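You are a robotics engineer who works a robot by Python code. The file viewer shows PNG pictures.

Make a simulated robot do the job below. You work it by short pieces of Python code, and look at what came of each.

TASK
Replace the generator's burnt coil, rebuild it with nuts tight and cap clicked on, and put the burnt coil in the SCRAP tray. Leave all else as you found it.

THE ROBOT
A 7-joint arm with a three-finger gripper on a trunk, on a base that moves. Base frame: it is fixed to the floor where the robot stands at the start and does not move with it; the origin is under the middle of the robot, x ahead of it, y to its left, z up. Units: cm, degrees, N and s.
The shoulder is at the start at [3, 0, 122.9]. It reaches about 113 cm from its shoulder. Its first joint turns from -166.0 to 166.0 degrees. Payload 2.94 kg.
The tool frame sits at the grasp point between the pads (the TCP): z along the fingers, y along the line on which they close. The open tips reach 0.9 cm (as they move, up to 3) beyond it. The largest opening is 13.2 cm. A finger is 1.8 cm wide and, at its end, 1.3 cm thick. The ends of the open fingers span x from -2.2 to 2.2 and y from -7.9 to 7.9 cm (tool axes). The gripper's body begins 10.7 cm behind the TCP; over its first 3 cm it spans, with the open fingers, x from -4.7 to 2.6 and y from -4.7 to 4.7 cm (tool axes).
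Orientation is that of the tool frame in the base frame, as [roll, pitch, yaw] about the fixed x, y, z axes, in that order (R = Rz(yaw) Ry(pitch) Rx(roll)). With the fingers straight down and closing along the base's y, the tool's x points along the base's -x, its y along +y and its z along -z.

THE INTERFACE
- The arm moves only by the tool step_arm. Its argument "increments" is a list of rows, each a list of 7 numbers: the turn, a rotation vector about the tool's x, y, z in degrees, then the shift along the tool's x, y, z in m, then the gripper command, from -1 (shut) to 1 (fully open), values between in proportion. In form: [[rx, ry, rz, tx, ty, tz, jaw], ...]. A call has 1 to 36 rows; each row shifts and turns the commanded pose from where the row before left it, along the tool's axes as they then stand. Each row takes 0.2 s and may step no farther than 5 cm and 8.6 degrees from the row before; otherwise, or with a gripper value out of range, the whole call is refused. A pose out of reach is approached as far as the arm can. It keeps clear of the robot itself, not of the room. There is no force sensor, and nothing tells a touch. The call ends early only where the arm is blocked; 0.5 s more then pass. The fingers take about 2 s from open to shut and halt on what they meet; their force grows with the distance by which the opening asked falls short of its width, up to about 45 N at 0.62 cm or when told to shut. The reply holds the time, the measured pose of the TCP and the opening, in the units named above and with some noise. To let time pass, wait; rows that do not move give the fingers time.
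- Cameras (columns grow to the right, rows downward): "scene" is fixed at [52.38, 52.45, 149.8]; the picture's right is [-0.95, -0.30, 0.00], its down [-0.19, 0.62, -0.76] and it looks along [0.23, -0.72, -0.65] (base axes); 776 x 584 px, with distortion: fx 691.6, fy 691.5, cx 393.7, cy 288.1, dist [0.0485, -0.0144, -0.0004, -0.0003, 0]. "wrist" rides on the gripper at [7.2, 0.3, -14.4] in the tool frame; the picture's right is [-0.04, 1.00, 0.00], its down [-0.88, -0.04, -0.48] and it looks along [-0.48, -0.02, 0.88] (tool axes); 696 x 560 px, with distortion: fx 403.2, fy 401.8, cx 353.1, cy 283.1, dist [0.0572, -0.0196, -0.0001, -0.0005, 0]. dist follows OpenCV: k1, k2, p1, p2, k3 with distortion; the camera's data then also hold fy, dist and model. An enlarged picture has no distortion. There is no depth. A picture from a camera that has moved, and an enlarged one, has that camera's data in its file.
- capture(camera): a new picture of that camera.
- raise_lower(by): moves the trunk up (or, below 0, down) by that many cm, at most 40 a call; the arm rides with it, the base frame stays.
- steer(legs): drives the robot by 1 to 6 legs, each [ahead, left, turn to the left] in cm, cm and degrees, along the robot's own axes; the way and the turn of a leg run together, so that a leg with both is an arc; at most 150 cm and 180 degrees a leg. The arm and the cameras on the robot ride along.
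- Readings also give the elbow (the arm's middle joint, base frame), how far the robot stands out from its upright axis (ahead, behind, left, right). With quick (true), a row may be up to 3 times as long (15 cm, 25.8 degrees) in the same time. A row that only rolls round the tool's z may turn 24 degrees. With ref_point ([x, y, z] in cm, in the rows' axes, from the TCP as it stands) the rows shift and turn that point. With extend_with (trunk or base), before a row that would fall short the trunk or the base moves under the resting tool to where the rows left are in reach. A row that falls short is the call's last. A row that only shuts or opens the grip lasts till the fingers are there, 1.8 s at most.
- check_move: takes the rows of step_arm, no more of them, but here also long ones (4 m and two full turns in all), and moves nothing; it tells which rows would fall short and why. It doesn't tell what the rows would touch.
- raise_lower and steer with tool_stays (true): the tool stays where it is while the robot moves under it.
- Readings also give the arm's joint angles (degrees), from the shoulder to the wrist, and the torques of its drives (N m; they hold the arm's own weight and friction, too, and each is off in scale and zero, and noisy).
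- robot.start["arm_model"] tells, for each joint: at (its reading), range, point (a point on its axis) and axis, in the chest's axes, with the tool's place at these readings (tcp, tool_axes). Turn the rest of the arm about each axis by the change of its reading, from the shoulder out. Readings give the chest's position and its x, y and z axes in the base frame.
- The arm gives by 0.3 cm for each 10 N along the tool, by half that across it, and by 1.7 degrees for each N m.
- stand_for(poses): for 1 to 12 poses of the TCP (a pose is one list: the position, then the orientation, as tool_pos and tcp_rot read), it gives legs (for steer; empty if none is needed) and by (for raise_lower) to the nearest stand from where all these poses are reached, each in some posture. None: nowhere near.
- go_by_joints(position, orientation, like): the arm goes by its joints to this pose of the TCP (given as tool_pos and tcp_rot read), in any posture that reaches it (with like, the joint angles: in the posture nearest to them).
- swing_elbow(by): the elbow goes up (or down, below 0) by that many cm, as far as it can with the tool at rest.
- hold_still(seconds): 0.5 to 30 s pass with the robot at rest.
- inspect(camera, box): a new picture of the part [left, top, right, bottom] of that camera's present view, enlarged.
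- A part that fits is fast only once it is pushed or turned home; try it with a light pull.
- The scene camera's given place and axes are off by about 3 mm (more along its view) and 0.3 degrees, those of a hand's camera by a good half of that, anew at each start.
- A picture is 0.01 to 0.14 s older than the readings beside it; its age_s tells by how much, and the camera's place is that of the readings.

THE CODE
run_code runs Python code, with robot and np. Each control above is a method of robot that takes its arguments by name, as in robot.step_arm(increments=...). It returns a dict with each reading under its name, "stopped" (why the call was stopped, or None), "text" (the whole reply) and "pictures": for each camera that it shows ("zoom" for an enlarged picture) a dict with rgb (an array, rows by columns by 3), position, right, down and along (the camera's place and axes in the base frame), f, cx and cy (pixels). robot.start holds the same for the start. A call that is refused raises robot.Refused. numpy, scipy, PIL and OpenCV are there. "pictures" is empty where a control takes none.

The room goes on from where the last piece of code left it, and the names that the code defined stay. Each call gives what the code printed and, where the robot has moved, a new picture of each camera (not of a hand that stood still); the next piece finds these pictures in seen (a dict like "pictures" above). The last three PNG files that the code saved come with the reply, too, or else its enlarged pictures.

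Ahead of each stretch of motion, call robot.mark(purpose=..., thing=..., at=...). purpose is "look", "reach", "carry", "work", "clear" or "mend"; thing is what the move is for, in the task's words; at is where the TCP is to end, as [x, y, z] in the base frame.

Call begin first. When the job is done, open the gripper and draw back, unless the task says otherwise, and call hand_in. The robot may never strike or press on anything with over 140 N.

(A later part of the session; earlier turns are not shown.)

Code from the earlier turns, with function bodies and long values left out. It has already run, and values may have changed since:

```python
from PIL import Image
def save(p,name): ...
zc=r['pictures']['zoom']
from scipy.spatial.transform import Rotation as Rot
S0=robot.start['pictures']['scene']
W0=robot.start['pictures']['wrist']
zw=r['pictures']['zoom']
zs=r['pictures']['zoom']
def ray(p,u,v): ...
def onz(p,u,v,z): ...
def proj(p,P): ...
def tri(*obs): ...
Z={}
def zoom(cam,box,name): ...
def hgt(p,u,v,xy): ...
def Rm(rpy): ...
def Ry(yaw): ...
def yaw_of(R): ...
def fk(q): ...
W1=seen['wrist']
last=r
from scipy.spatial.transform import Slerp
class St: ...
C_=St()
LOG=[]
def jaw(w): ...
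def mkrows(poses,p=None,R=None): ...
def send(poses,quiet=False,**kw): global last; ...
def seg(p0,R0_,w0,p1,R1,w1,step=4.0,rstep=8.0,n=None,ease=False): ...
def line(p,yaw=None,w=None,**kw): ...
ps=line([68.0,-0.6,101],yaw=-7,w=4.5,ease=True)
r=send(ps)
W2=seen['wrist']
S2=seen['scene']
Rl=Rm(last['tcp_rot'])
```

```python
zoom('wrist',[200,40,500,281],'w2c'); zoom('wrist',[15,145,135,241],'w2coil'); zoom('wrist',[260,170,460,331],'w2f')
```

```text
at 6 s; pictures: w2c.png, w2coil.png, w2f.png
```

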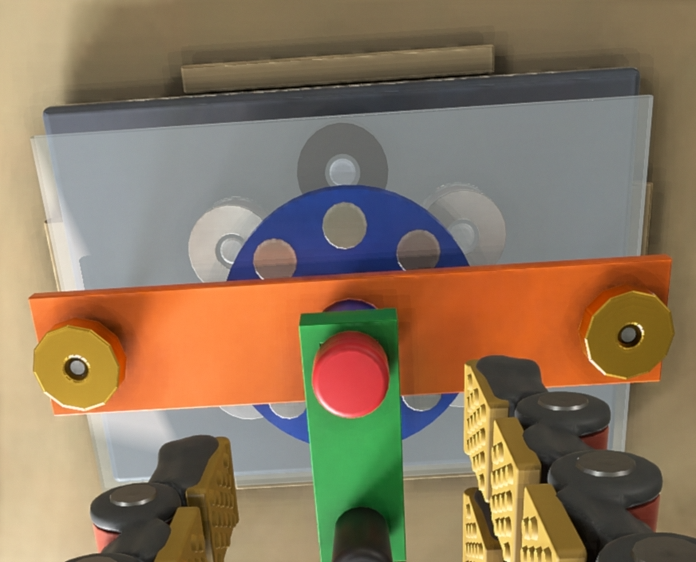

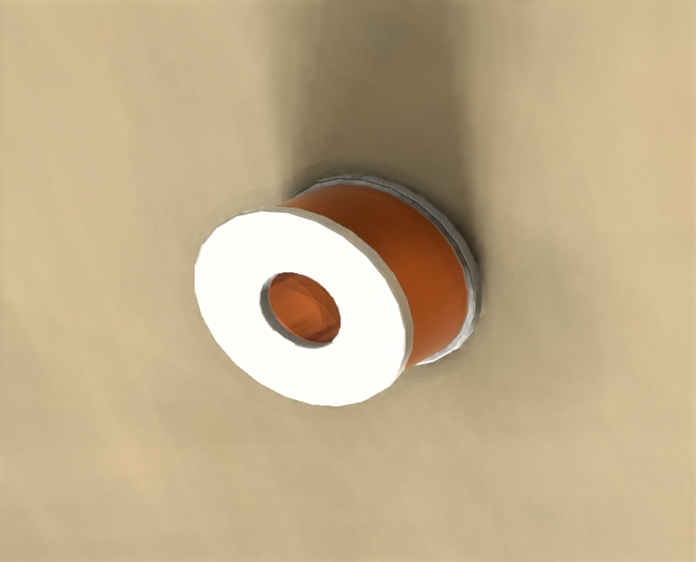

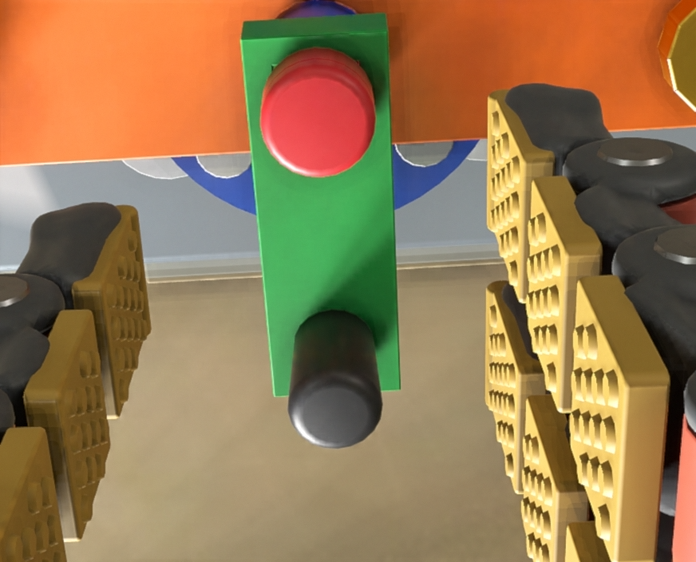

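```python
from scipy.optimize import least_squares
Z.update(zw=zw,zs=zs,W0=W0,S0=S0,W1=W1,W2=W2,S2=S2,zc=zc)
# nominal mount (camera in tool) from readings
def camR(p): 
    M=np.c_[p['right'],p['down'],p['along']]; U,_,V=np.linalg.svd(M); return U@V
MS=[]
def addmount(p,r):
    Rl=Rm(r['tcp_rot']); MS.append((Rl.T@(p['position']-np.array(r['tool_pos'])),Rl.T@camR(p)))
addmount(W0,robot.start); addmount(W1,dict(tool_pos=[60.3,-36.64,102.02],tcp_rot=[180.0,-0.2,179.9])); addmount(W2,last)
def mount(): return np.mean([m[0] for m in MS],0),Rot.from_matrix([m[1] for m in MS]).mean().as_matrix()
print([m[0] for m in MS])
def toolpose(p):
    t,Rc=mount(); R=camR(p)@Rc.T; return p['position']-R@t,R
CAL=np.zeros(12)
def iscene(p): return abs(p['position'][2]-149.8)<0.01 and abs(p['position'][1]-52.45)<0.01
def cor(p,cal=None):
    cal=CAL if cal is None else cal
    c=cal[:6] if iscene(p) else cal[6:]
    R=camR(p); q=dict(p); q['position']=p['position']+R@c[:3]; R2=R@Rot.from_rotvec(np.radians(c[3:])).as_matrix()
    q['right'],q['down'],q['along']=R2.T; return q
OBS={
'nutA':[('g1',547,82),('w2a',115,284)],'nutB':[('g2',376,152),('w2b',559,226)],
'br1':[('g1',648,108),('w2a',31,161)],'br2':[('g2',431,279),('w2b',633,91)],'br3':[('g2',266,220),('w2b',612,305)],'br4':[('g1',491,63),('w2a',77,366)],
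'cr1':[('g1',484,260),('w2a',508,209)],'cr2':[('g1',432,347),('w2a',680,202)],'cr3':[('g1',81,253),('w2f',400,390)],
'burnt':[('g3',357,327),('w2c',343,171)],
'spare':[('zw',345,350),('zs',390,273),('w1coil',353,297),('w2coil',300,309)],
'm1':[('g1',537,474),('w2a',587,35)],'m2':[('g1',536,386),('w2a',464,92)],'m3':[('g1',455,537),('w2b',186,76)],
'matc':[('W0',335,312),('S0',555,259),('W1',316,76)],
'pl1':[('g3',527,102),('w2c',32,138)],'pl2':[('g2',619,447),('w2c',653,96)],
}
def T(name_or_list):
    ob=OBS[name_or_list] if isinstance(name_or_list,str) else name_or_list
    return tri(*[(cor(Z[n]),u,v) for n,u,v in ob])
EXTRA=[]
def bundle(verbose=True):
    global CAL,PT
    names=list(OBS); X0=np.array([T(n)[0] for n in names])
    sig=np.array([.3,.3,.5,.3,.3,.3,.17,.17,.25,.17,.17,.17])
    def res(x):
        cal=x[:12]; X=x[12:].reshape(-1,3); out=[cal/sig]; cache={}
        for n,P in zip(names,X):
            for im,u,v in OBS[n]:
                if im not in cache: cache[im]=cor(Z[im],cal)
                p=cache[im]; d=np.linalg.norm(P-p['position']); s=np.hypot(1.5,0.015*p['f']/d)
                out.append((proj(p,P)-[u,v])/s)
        for f in EXTRA: out.append(np.atleast_1d(f(cal,dict(zip(names,X)))))
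        return np.concatenate(out)
    s=least_squares(res,np.r_[CAL,X0.ravel()],loss='soft_l1',f_scale=2); CAL=s.x[:12]; PT=dict(zip(names,s.x[12:].reshape(-1,3)))
    print('CAL',CAL,'cost',s.cost); print('sd',np.sqrt(np.diag(np.linalg.inv(s.jac.T@s.jac))[:12]))
    if verbose:
        for n in names: print(n,PT[n],T(n)[1])
bundle()
```

```text
[array([  7.19,   0.38, -14.45]), array([  7.31,   0.17, -14.42]), array([  7.21,   0.4 , -14.46])]
CAL [-0.04 -0.1   0.08  0.25 -0.01 -0.2  -0.04 -0.01  0.02  0.01 -0.04  0.1 ] cost 6.895569845463063
sd [0.22 0.25 0.44 0.17 0.13 0.17 0.16 0.16 0.23 0.12 0.14 0.06]
nutA [67.19 -8.44 89.36] [0.01 0.01]
nutB [68.91  7.1  89.41] [0.02 0.02]
br1 [65.28 -9.59 88.1 ] [0.01 0.01]
br2 [67.31  8.68 88.05] [0.01 0.01]
br3 [70.85  8.29 88.01] [0. 0.]
br4 [ 68.82 -10.01  87.99] [0.01 0.01]
cr1 [66.71 -1.8  90.83] [0.02 0.02]
cr2 [67.01  0.74 90.91] [0.02 0.02]
cr3 [74.41 -0.07 90.3 ] [0. 0.]
burnt [63.85 -0.18 84.43] [0.02 0.02]
spare [ 66.5  -23.65  82.93] [0.03 0.01 0.03 0.01]
m1 [65.09 -0.35 86.7 ] [0.01 0.01]
m2 [65.68 -2.55 86.72] [0.03 0.03]
m3 [66.14  1.68 86.71] [0.03 0.03]
matc [ 53.76 -39.25  80.96] [0.09 0.14 0.07]
pl1 [61.3  -9.13 84.92] [0.02 0.02]
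pl2 [63.3   9.12 84.85] [0.01 0.01]
at 6 s; pictures: none, as the robot has not moved
```

```python
MS.pop(1)
tp,tR=toolpose(W2); print(tp,yaw_of(tR))
def intool(P,p=None):
    t,R=toolpose(p); return R.T@(np.array(P)-t)
for ob in ([('s2f',468,221),('w2f',136,208)],[('s2f',473,108),('w2f',96,285)]):
    X,e=T(ob); print(intool(X,W2),e)
def onplane_tool(name,u,v,axis,val):
    p=Z[name]; o,d=ray(cor(p),u,v); t,R=toolpose(p); o=R.T@(o-t); d=R.T@d; return o+d*(val-o[axis])/d[axis]
for nm,uv,y in [('single near',(137,208),-2.25),('single far',(151,333),-2.25),('dbl1 near',(488,95),2.25),('dbl1 far',(488,225),2.25),('dbl2 near',(486,287),2.25),('dbl2 far',(486,402),2.25),('dbl1 top near',(526,163),2.25),('dbl1 top far',(522,303),2.25)]:
    print(nm,onplane_tool('w2f',*uv,1,y))
print('cap',T([('g1',399,236),('w2a',598,309)]))
print('handle',T([('g1',152,127),('w2f',335,408)]))
zoom('wrist',[370,180,470,261],'a');zoom('wrist',[245,215,345,296],'b');zoom('scene',[395,260,445,320],'c')
```

```text
[ 67.85  -0.6  101.17] -7.160003447857117
[ 0.74 -2.37  2.77] [0.01 0.01]
[ 0.75 -2.51  0.16] [0.07 0.07]
single near [ 0.99 -2.25  2.12]
single far [-0.74 -2.25  2.1 ]
dbl1 near [1.84 2.25 3.42]
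dbl1 far [0.12 2.25 3.23]
dbl2 near [-0.86  2.25  3.4 ]
dbl2 far [-2.58  2.25  3.22]
dbl1 top near [ 2.24  2.25 -0.38]
dbl1 top far [ 0.61  2.25 -0.34]
cap (array([68.06, -0.67, 92.18]), array([0.02, 0.02]))
handle (array([73.22, -1.25, 92.97]), array([0.06, 0.06]))
at 6 s; pictures: a.png, b.png, c.png
```

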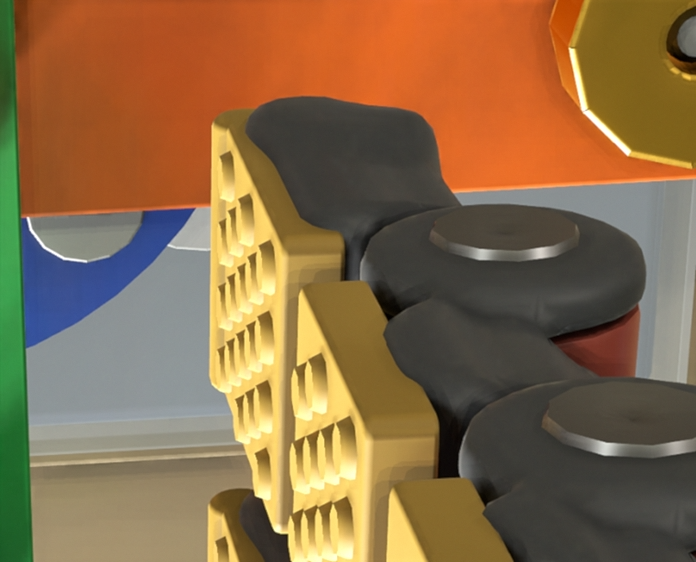

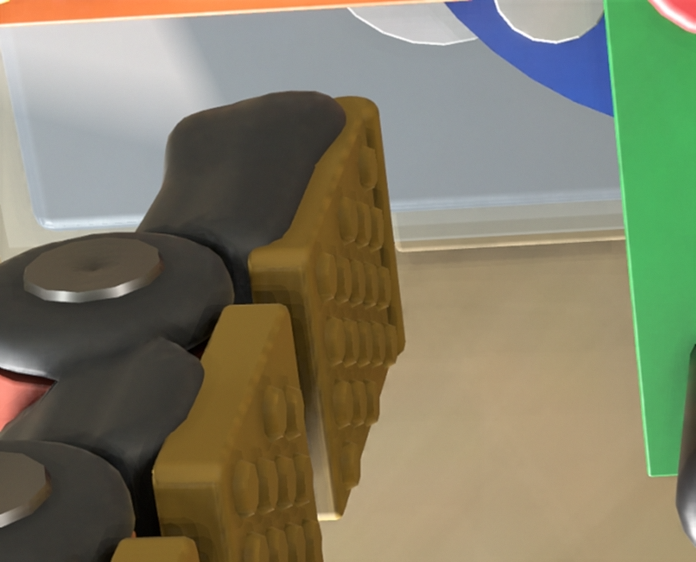

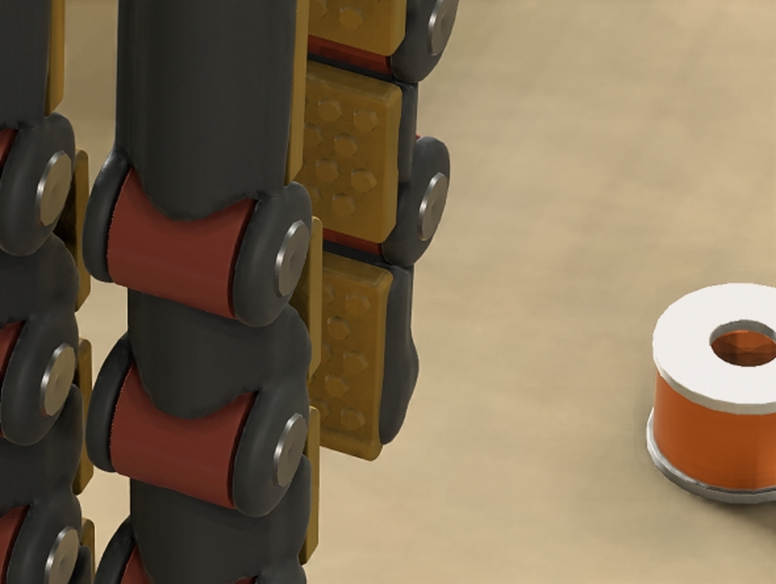

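```python
Z['fa']=Z['a'];Z['fb']=Z['b'];Z['fc']=Z['c']
OBS.update(cap=[('g1',399,236),('w2a',598,309)],tipS=[('fc',377,459),('fb',379,101)],j4=[('s2f',414,327),('w2b',442,342)],j3=[('s2f',416,211),('w2b',516,453)],j4s=[('fc',433,206),('fb',92,265)])
def fing(cal,X):
    t,R=toolpose(W2); zt=(R.T@(X['tipS']-t))[2]
    def q(n,u,v):
        o,d=ray(cor(Z[n],cal),u,v); o=R.T@(o-t); d=R.T@d; return o+d*(zt-o[2])/d[2]
    a=[q('fb',379,101),q('fb',405,355),q('w2f',488,93),q('w2f',488,225),q('w2f',486,285),q('w2f',486,402)]
    a=np.array(a); fing.a=a
    j=R.T@(X['j4']-t); js=R.T@(X['j4s']-t)
    return [a[:,0].mean()/0.04,(a[:2,1].mean()+a[2:,1].mean())/2/0.03,(j[1]+js[1])/2/0.03]
EXTRA[:]=[fing]
bundle(); print(fing.a)
for n in ('tipS','j4','j3','j4s'): print(n,intool(PT[n],W2))
print(onplane_tool('W2',469,303,0,2.2),onplane_tool('W2',520,440,0,2.2),onplane_tool('W2',487,279,0,2.3))
```

```text
CAL [ 0.15 -0.01  0.05  0.28 -0.06 -0.1   0.02 -0.06 -0.09  0.08 -0.02  0.12] cost 10.995200678378568
sd [0.16 0.23 0.43 0.15 0.12 0.12 0.05 0.1  0.2  0.11 0.14 0.05]
nutA [67.08 -8.34 89.42] [0. 0.]
nutB [68.79  7.19 89.5 ] [0.02 0.02]
br1 [65.16 -9.49 88.15] [0.01 0.01]
br2 [67.19  8.77 88.13] [0.01 0.01]
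br3 [70.72  8.39 88.1 ] [0. 0.]
br4 [68.7  -9.9  88.06] [0.01 0.01]
cr1 [66.59 -1.7  90.9 ] [0.02 0.02]
cr2 [66.89  0.84 90.98] [0.03 0.03]
cr3 [74.28  0.03 90.39] [0.01 0.01]
burnt [63.73 -0.08 84.5 ] [0.02 0.02]
spare [ 66.38 -23.56  82.97] [0.03 0.   0.03 0.01]
m1 [64.98 -0.25 86.77] [0.01 0.01]
m2 [65.56 -2.44 86.79] [0.03 0.03]
m3 [66.02  1.78 86.79] [0.03 0.03]
matc [ 53.63 -39.16  80.97] [0.09 0.15 0.09]
pl1 [61.19 -9.02 84.97] [0.02 0.02]
pl2 [63.18  9.22 84.94] [0.01 0.01]
cap [67.94 -0.57 92.25] [0.01 0.01]
tipS [66.66 -2.71 98.51] [0.03 0.03]
j4 [ 66.01   3.19 101.3 ] [0.01 0.01]
j3 [ 66.     3.22 103.97] [0.02 0.02]
j4s [ 66.4   -3.98 101.28] [0.01 0.01]
[[ 0.89 -2.25  2.66]
 [-0.95 -2.27  2.66]
 [ 2.19  2.26  2.66]
 [ 0.44  2.27  2.66]
 [-0.41  2.26  2.66]
 [-2.19  2.28  2.66]]
tipS [ 0.91 -2.25  2.66]
j4 [ 2.3   3.53 -0.12]
j3 [ 2.32  3.56 -2.79]
j4s [ 1.02 -3.54 -0.12]
[ 2.2   2.95 -6.29] [  2.2    2.7  -10.23] [ 2.3   3.64 -5.32]
at 6 s; pictures: none, as the robot has not moved
```

```python
MT=mount()
def mount(): return MT
TIP=2.66; TZ=80.9; YAW=-6.3
AX=np.array([67.94,-0.575]); UU=np.array([np.sin(np.radians(6.3)),np.cos(np.radians(6.3))]); VV=np.array([UU[1],-UU[0]])
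def uv(u,v,z=None):
    p=AX+u*UU+v*VV; return p if z is None else np.r_[p,z]
def touv(P): d=np.array(P)[:2]-AX; return np.array([d@UU,d@VV,*np.array(P)[2:]])
DM=[]
def now():
    p=robot.capture(camera='wrist')['pictures']['wrist']; return toolpose(p)
def sync(show=True):
    t,R=now(); e=t-C_.p; er=np.degrees(Rot.from_matrix(R@C_.R.T).as_rotvec())
    DM.append(np.r_[np.array(last['tool_pos'])-t,np.degrees(Rot.from_matrix(Rm(last['tcp_rot'])@R.T).as_rotvec())])
    if show: print('  now',t,'uv',touv(t),'yaw %.2f'%yaw_of(R),'tilt',np.degrees(R[:2,2]),'| dev',e,er)
    C_.p=t; C_.R=R
def grip(w,n=1):
    return send([(C_.p.copy(),C_.R,w)]*n)
sync()
robot.mark(purpose='reach',thing='generator cap',at=[67.94,-0.57,93.85])
send(line(uv(0,0,91.2+TIP),yaw=YAW,w=3.6,step=1.8,ease=True)); sync()
zoom('wrist',[270,170,440,307],'a'); zoom('scene',[335,300,464,397],'b')
```

```text
now [ 67.85  -0.6  101.17] uv [ -0.03  -0.09 101.17] yaw -7.16 tilt [-0.04  0.13] | dev [-0.15  0.    0.17] [ 0.13  0.04 -0.16]
t 7.3 pos [68.01, -0.56, 93.74] err [ 0.07  0.01 -0.12] rerr [-0.01 -0.1   0.1 ] yaw -6.2 w 3.59 
   q [0.9, 6.6, 41.5, 107.8, 0.4, 23.8, 4.7] tq [0.13, -23.19, -18.22, -6.22, 0.41, -0.04, -0.17] trunk -29.3 
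  now [67.9  -0.75 93.78] uv [-0.18 -0.02 93.78] yaw -6.14 tilt [0.09 0.11] | dev [-0.04 -0.17 -0.08] [ 0.11 -0.09  0.16]
at 7 s; pictures: scene, wrist, a.png, b.png
```

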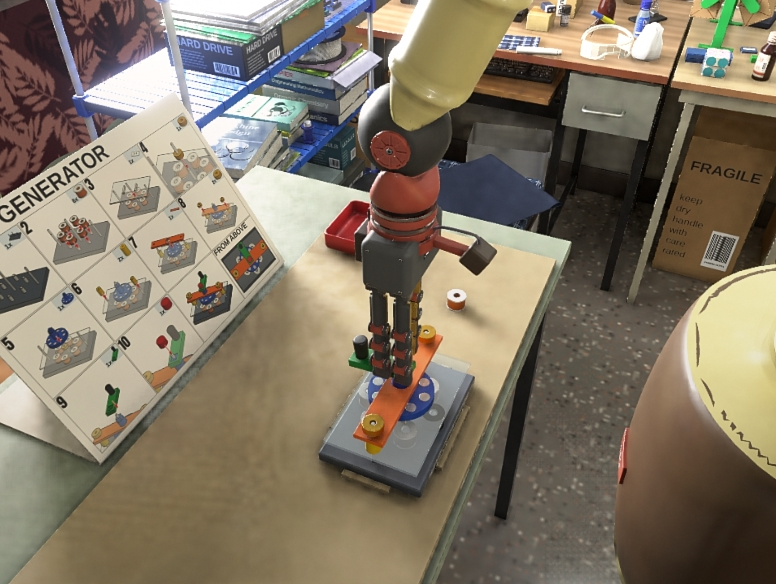

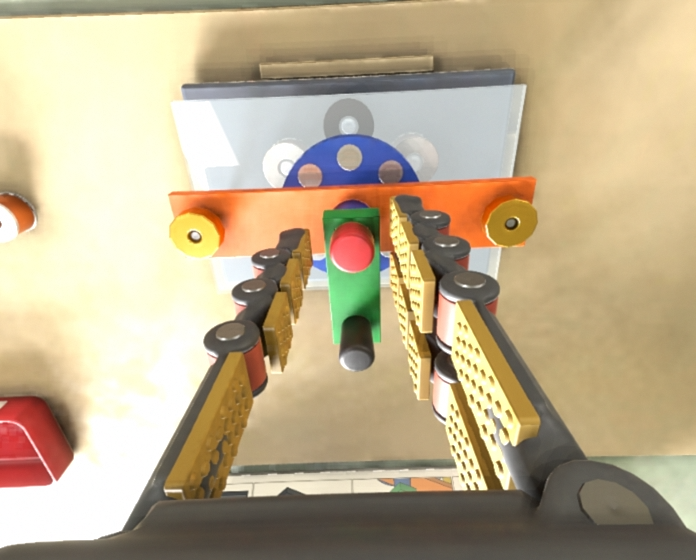

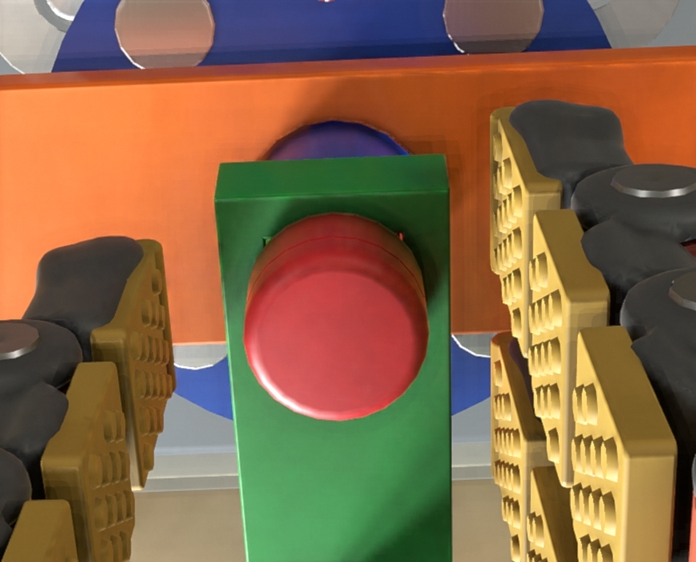

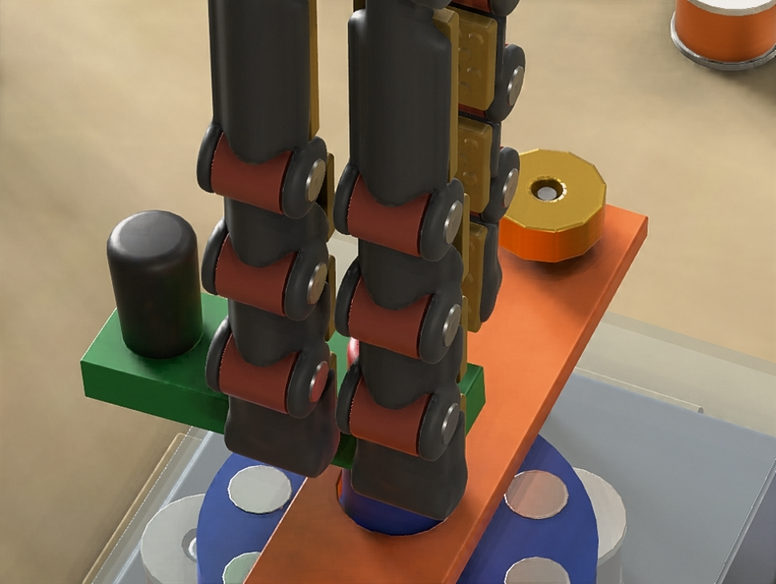

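```python
Z['w3a']=Z['a'];Z['s3']=Z['b'];Z['W3']=seen['wrist']
zoom('wrist',[155,165,275,261],'w3l'); zoom('wrist',[440,160,560,256],'w3r'); zoom('wrist',[270,75,430,204],'w3t')
for n,pts in dict(w3l=['nutA','br1','br4'],w3r=['nutB','br2','br3'],w3t=['burnt','m1','m2','m3'],w3a=['cap','cr1','cr2']).items():
    for k in pts: print(n,k,proj(cor(Z[n]),PT[k]))
print(Z['w3l']['position'],Z['w3a']['position'],seen['wrist']['position'])
```

```text
w3l nutA [240.89 428.64]
w3l br1 [ 88.16 189.13]
w3l br4 [186.47 556.54]
w3r nutB [431.41 386.  ]
w3r br2 [569.64 127.59]
w3r br3 [502.11 509.68]
w3t burnt [352.39 227.05]
w3t m1 [354.2  365.49]
w3t m2 [182.67 442.44]
w3t m3 [533.12 426.9 ]
w3a cap [346.11 352.71]
w3a cr1 [225.23 205.46]
w3a cr2 [458.49 200.4 ]
[ 60.76   0.38 108.22] [ 60.76   0.38 108.22] [ 60.76   0.38 108.22]
at 7 s; pictures: w3l.png, w3r.png, w3t.png
```

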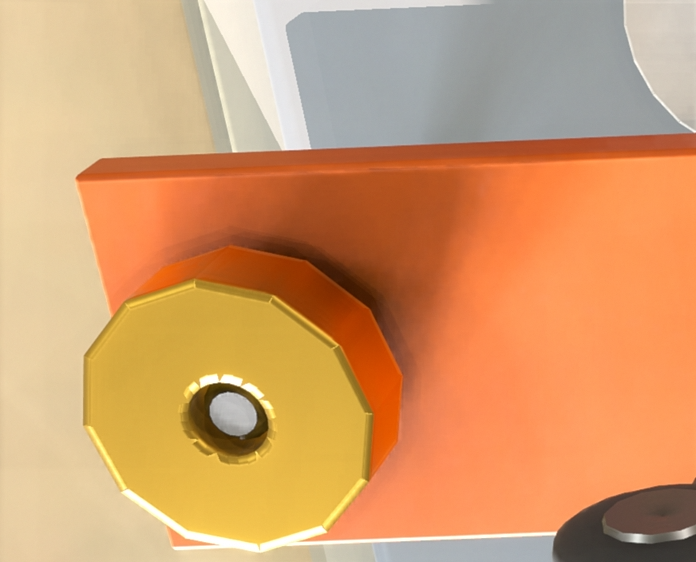

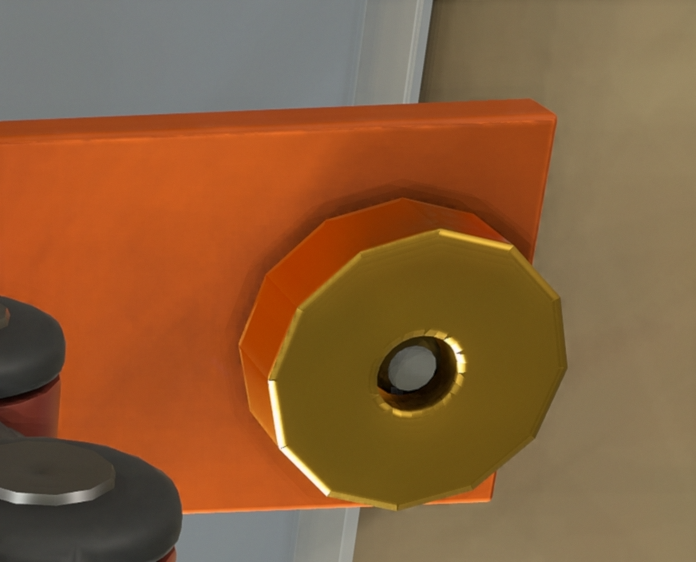

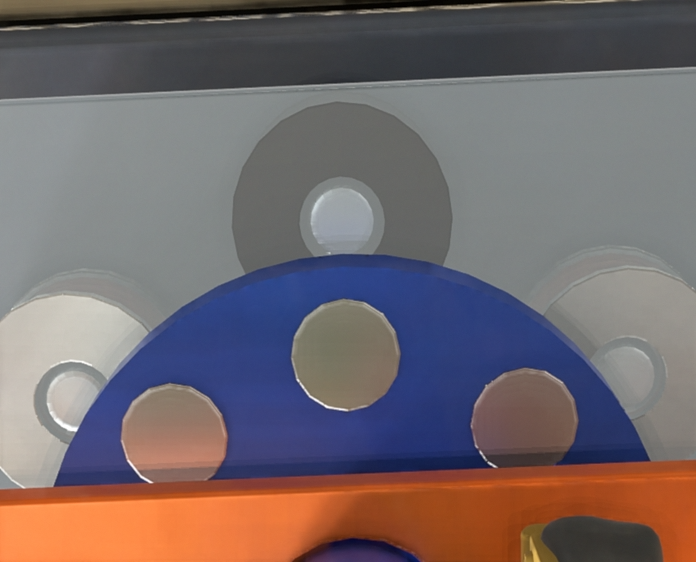

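```python
C_.p=uv(0,0,91.2+TIP); C_.R=Ry(YAW)   # back to the commanded pose (readings are noisy)
robot.mark(purpose='reach',thing='generator cap',at=list(C_.p))
grip(1.2); 
zoom('wrist',[270,170,440,307],'a'); zoom('scene',[335,300,464,397],'b')
```

```text
t 8.9 pos [68.0, -0.53, 93.7] err [ 0.06  0.04 -0.16] rerr [-0.12 -0.19  0.1 ] yaw -6.2 w 1.86 
   q [0.7, 6.5, 41.6, 107.8, -0.3, 23.6, 5.7] tq [-0.76, -22.94, -17.55, -5.25, 0.27, 0.54, -0.05] trunk -29.3
at 9 s; pictures: scene, wrist, a.png, b.png
```

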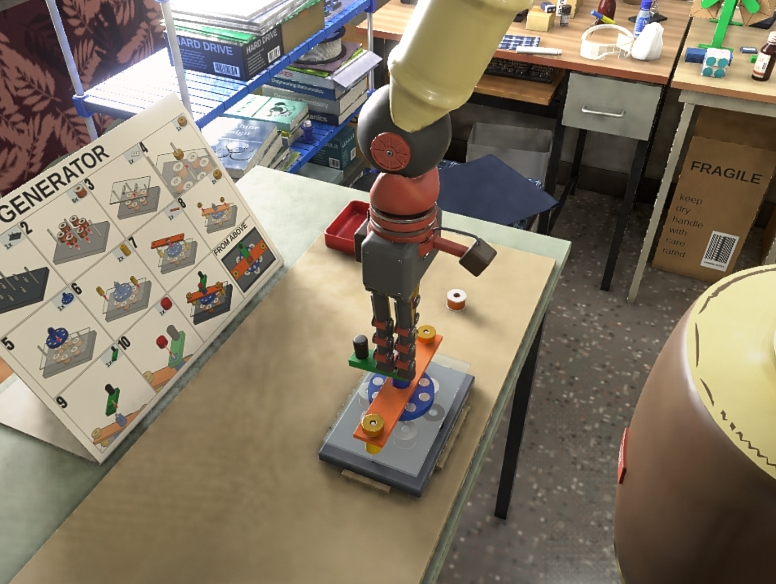

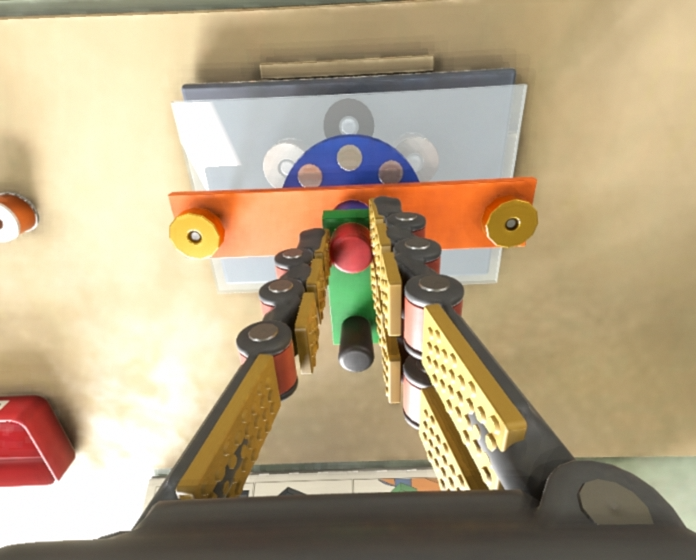

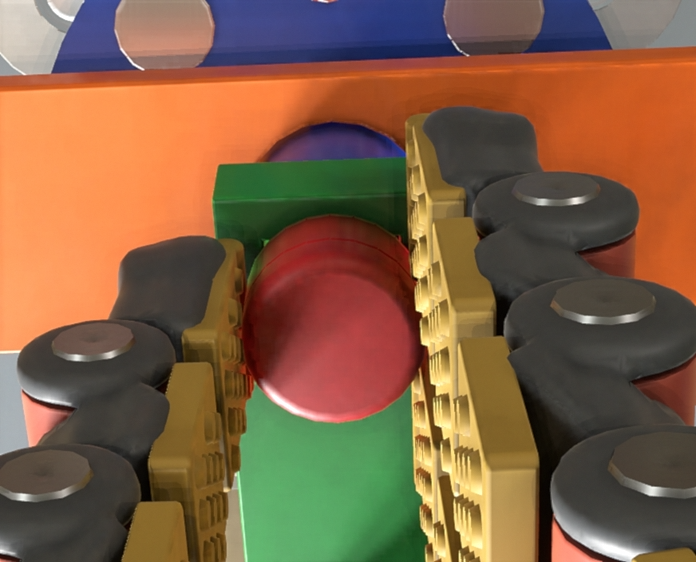

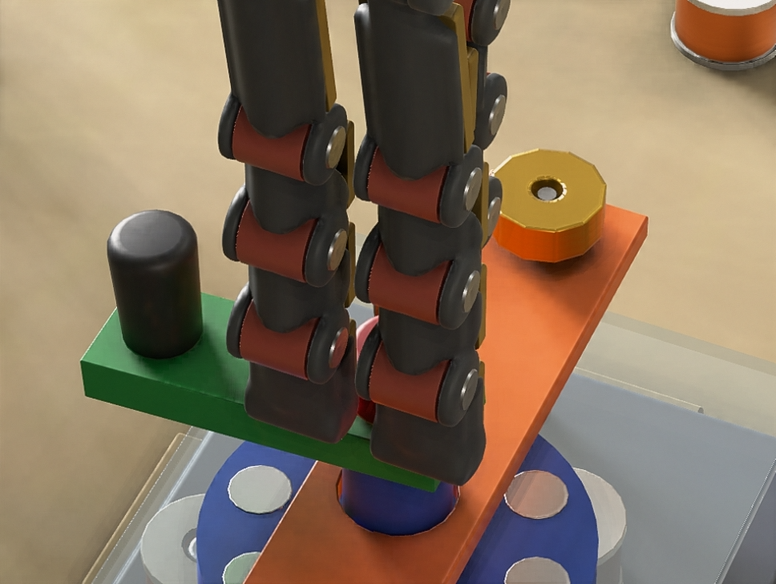

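```python
Z['cap_grip']=Z['a']
robot.mark(purpose='work',thing='generator cap',at=list(C_.p+[0,0,2]))
send(line(C_.p+[0,0,2.0],step=0.3))
zoom('wrist',[270,170,440,307],'a'); zoom('scene',[335,300,464,397],'b')
```

```text
t 10.8 pos [68.11, -0.61, 96.01] err [ 0.17 -0.04  0.15] rerr [-0.11 -0.09  0.1 ] yaw -6.2 w 1.86 
   q [0.8, 4.6, 40.2, 108.7, 0.0, 26.2, 5.3] tq [-0.85, -21.43, -18.12, -7.46, 0.24, 0.12, 0.01] trunk -29.3
at 11 s; pictures: scene, wrist, a.png, b.png
```

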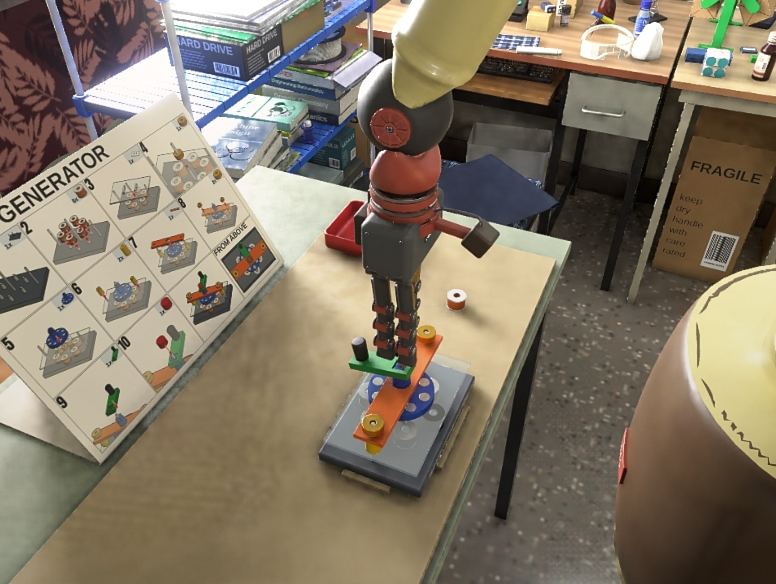

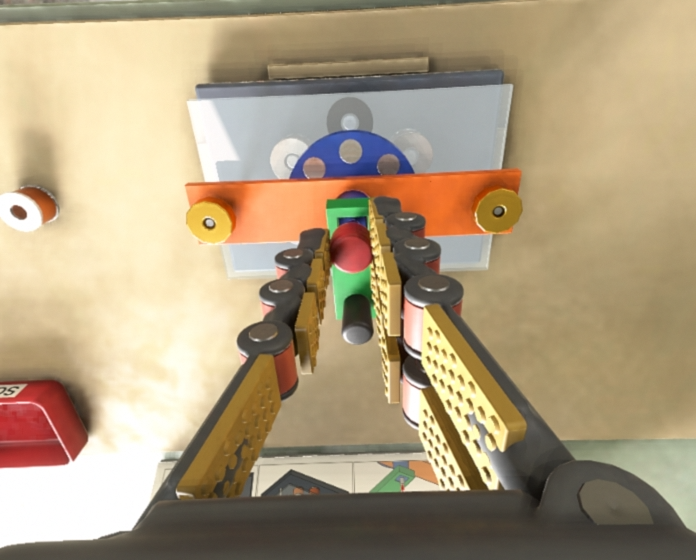

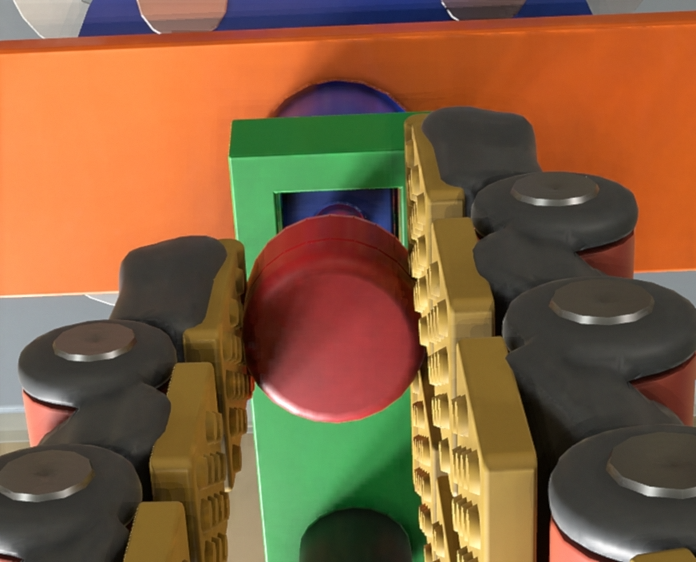

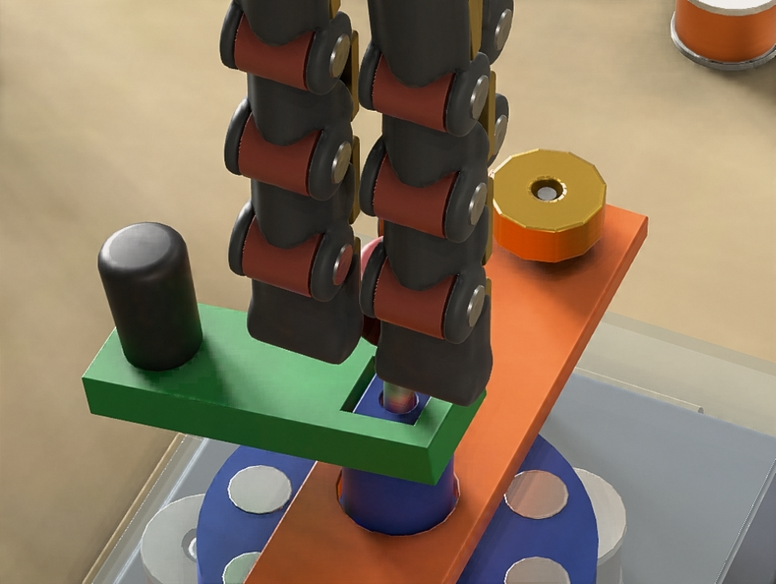

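```python
from PIL import ImageDraw
def circ(c,r,n=72): a=np.linspace(0,2*np.pi,n+1); return np.c_[c[0]+r*np.cos(a),c[1]+r*np.sin(a),np.full(n+1,c[2])]
def overlay(p,curves,name,pc=None):
    im=Image.fromarray(p['rgb']).copy(); d=ImageDraw.Draw(im); q=cor(p) if pc is None else pc
    for c in curves:
        uvs=np.atleast_2d(proj(q,c))
        for u,v in uvs: d.ellipse([u-1,v-1,u+1,v+1],fill=(0,255,255))
    im.save(name)
sp=PT['spare']
print(np.linalg.norm(onz(cor(zs),333,273,sp[2])-onz(cor(zs),447,273,sp[2])))
overlay(zs,[circ(sp,1.4,36),circ([*sp[:2],80.9],1.4,36)],'a.png')
overlay(Z['w2coil'],[circ(sp,1.4,36),circ([*sp[:2],80.9],1.4,36)],'b.png')
def curve(pts,rad=3.0):
    pts=[np.array(p,float) for p in pts]; out=[pts[0]]
    for i in range(1,len(pts)-1):
        a,b,c=pts[i-1],pts[i],pts[i+1]; la,lc=np.linalg.norm(a-b),np.linalg.norm(c-b)
        if la<1e-6 or lc<1e-6: continue
        r=rad[i-1] if np.ndim(rad) else rad
        ra=min(r,la*(1 if i==1 else .5)); rc=min(r,lc*(1 if i==len(pts)-2 else .5))
        s=b+(a-b)/la*ra; e=b+(c-b)/lc*rc
        for t in np.linspace(0,1,21): out.append((1-t)**2*s+2*t*(1-t)*b+t*t*e)
    out.append(pts[-1]); P=np.array(out); L=np.r_[0,np.cumsum(np.linalg.norm(np.diff(P,axis=0),axis=1))]
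    return P,L
def path(pts,yaw=None,w=None,rad=3.0,vmax=3.8,v0=0.8,v1=0.5,acc=0.9,turn=(0.15,0.85),wat=0.0,slow0=0.0,slow1=0.0,R1=None,nmin=0):
    """rounded polyline from the commanded pose; v in cm per row; turn between the given fractions of the way; the jaw goes to w from fraction wat"""
    P,L=curve([C_.p]+list(pts),rad); T_=L[-1]
    y0=yaw_of(C_.R)
    if yaw is None: yaw=getattr(C_,'yaw',y0)
    y0=getattr(C_,'yaw',y0); dy=yaw-y0
    def yw(s):
        f=np.clip((s/T_-turn[0])/(turn[1]-turn[0]),0,1); return y0+dy*f
    ss=[0.]
    while ss[-1]<T_-1e-9:
        s=ss[-1]; v=min(vmax,np.sqrt(v0**2+2*acc*max(0,s-slow0)),np.sqrt(v1**2+2*acc*0.6*max(0,T_-slow1-s-v1)))
        while abs(yw(s+v)-yw(s))>8.0: v*=0.95
        ss.append(s+v)
    ss=np.array(ss); ss[-1]=T_
    if len(ss)>2 and ss[-1]-ss[-2]<0.3*v1: ss=np.delete(ss,-2)
    out=[]
    for s in ss[1:]:
        p=np.array([np.interp(s,L,P[:,k]) for k in range(3)])
        out.append((p,Ry(yw(s)),C_.w if (w is None or s/T_<wat) else w))
    path.yaw=yaw
    return out
def go(pts,yaw=None,**kw):
    ps=path(pts,yaw=yaw,**kw); y=path.yaw
    r=send(ps); C_.yaw=y; return r
C_.yaw=YAW
PARK={}
PARK['cap']=uv(16,-4,80.87+2.9)
ps=path([uv(0,0,97),uv(16,-4,96),PARK['cap']],rad=[1.2,6]); print(len(ps)); print(np.array([touv(p[0]) for p in ps]))
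print(robot.check_move(increments=mkrows(ps))['text'])
```

```text
2.78552677685245
12
[[ 0.21 -0.05 96.61]
 [ 1.52 -0.38 96.9 ]
 [ 3.62 -0.9  96.77]
 [ 6.45 -1.61 96.6 ]
 [10.06 -2.51 96.37]
 [13.58 -3.39 95.4 ]
 [15.66 -3.91 92.57]
 [16.   -4.   89.56]
 [16.   -4.   87.12]
 [16.   -4.   85.3 ]
 [16.   -4.   84.13]
 [16.   -4.   83.77]]
every row is in reach
at 11 s; pictures: scene, wrist, a.png, b.png
```

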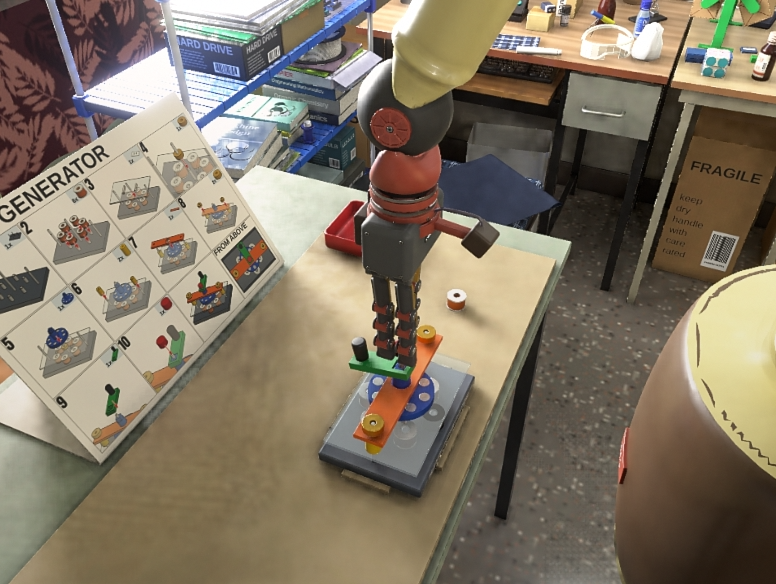

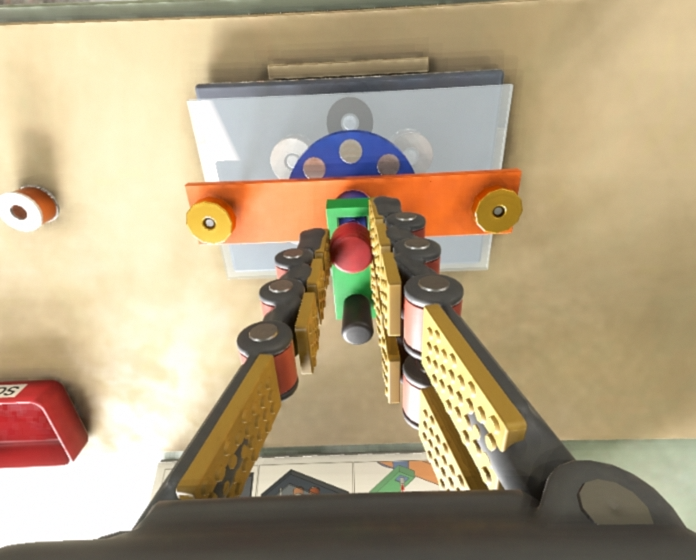

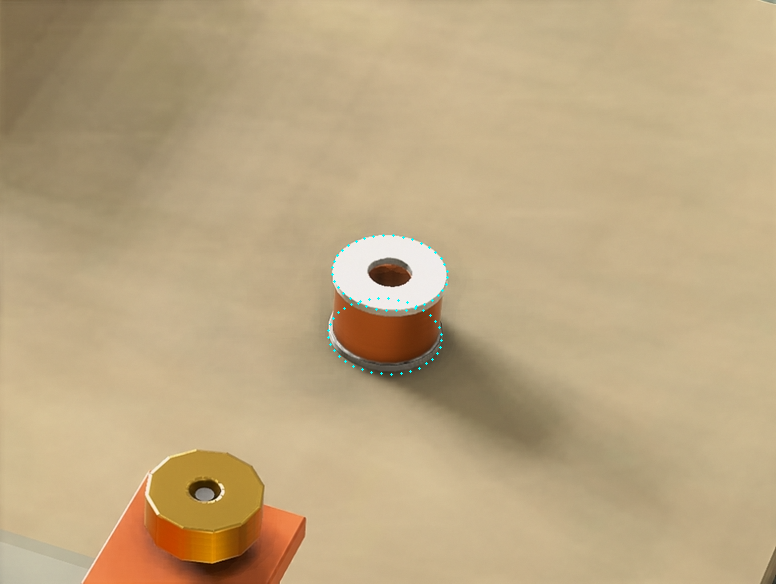

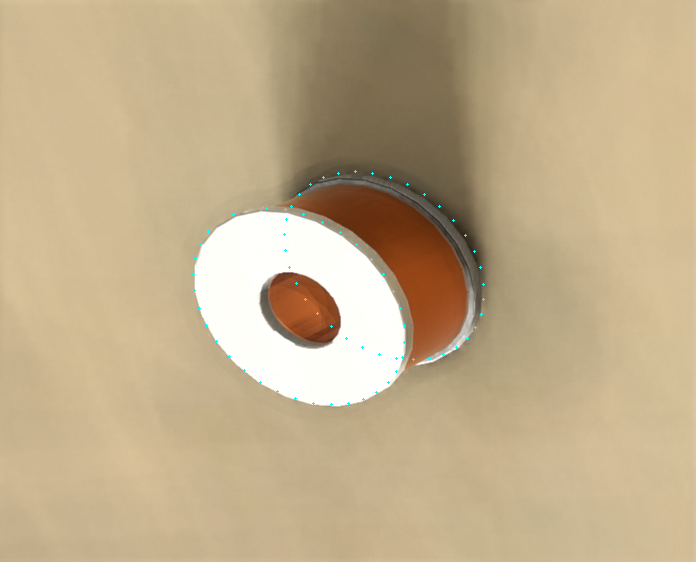

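```python
TZ=80.98
PARK['cap']=uv(16,-4,83.9)
robot.mark(purpose='carry',thing='generator cap',at=list(PARK['cap']))
go([uv(0,0,97),uv(16,-4,96),PARK['cap']],rad=[1.2,6])
zoom('wrist',[270,170,440,307],'a'); 
def szoom(P,name,half=64):
    u,v=proj(cor(S0),P); u=np.clip(u,half,776-half); h=half*0.75; v=np.clip(v,h,584-h); return zoom('scene',[u-half,v-h,u+half,v+h],name)
szoom(uv(16,-4,82),'b');
```

```text
t 13.5 pos [65.73, 15.68, 83.98] err [ 0.01 -0.09  0.08] rerr [-0.   0.   0.1] yaw -6.2 w 1.86 
   q [-21.1, 18.0, 46.7, 100.6, -0.2, 14.4, 27.4] tq [0.11, -26.1, -18.06, -4.37, 0.38, 0.06, -0.14] trunk -29.3
at 14 s; pictures: scene, wrist, a.png, b.png
```

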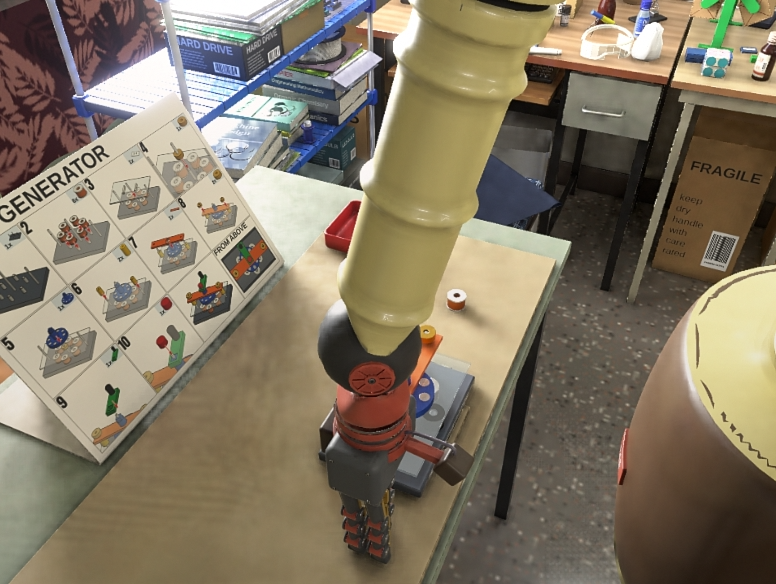

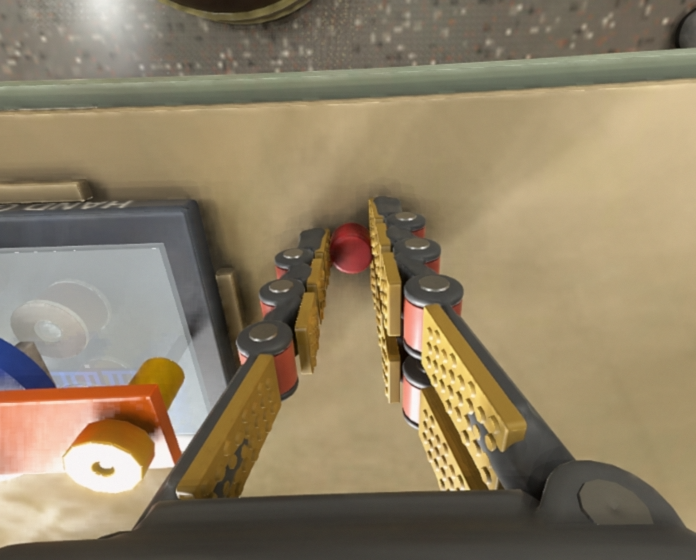

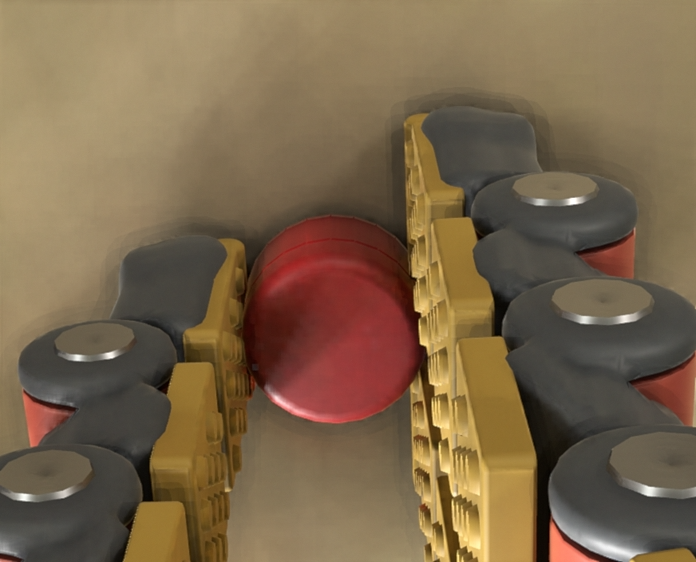

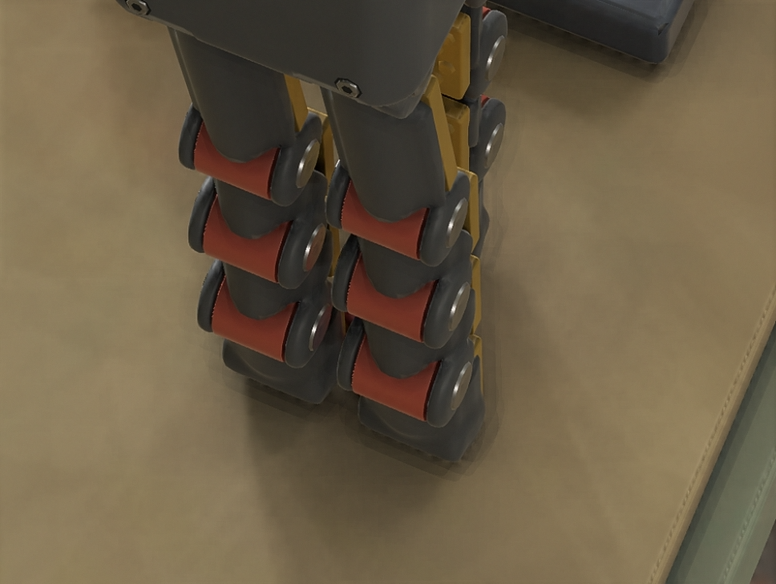

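```python
robot.mark(purpose='clear',thing='generator cap',at=list(C_.p))
grip(4.2)
zoom('wrist',[270,170,440,307],'cap_rel')
robot.mark(purpose='reach',thing='generator crank',at=list(uv(0,1.6,97.5)))
go([uv(16,-4,97.5),uv(0,1.6,97.5)],rad=7,v1=1.0)
zoom('wrist',[260,150,450,350],'w4'); szoom(uv(0,2,90.5),'s4');
```

```text
t 14.7 pos [65.91, 15.72, 83.82] err [ 0.19 -0.05 -0.08] rerr [-0.   0.   0.1] yaw -6.2 w 4.18 
   q [-21.1, 18.1, 46.7, 100.5, -0.3, 14.4, 27.5] tq [-0.45, -25.38, -17.86, -4.49, 0.32, -0.03, -0.06] trunk -29.3 
t 17.6 pos [69.7, -0.77, 97.56] err [ 0.17 -0.02  0.06] rerr [-0.   0.   0.1] yaw -6.2 w 4.18 
   q [1.0, 4.8, 38.7, 106.9, 0.0, 29.4, 5.1] tq [-0.62, -22.09, -19.01, -7.71, 0.3, 0.11, -0.06] trunk -29.3
at 18 s; pictures: scene, wrist, cap_rel.png, w4.png, s4.png
```

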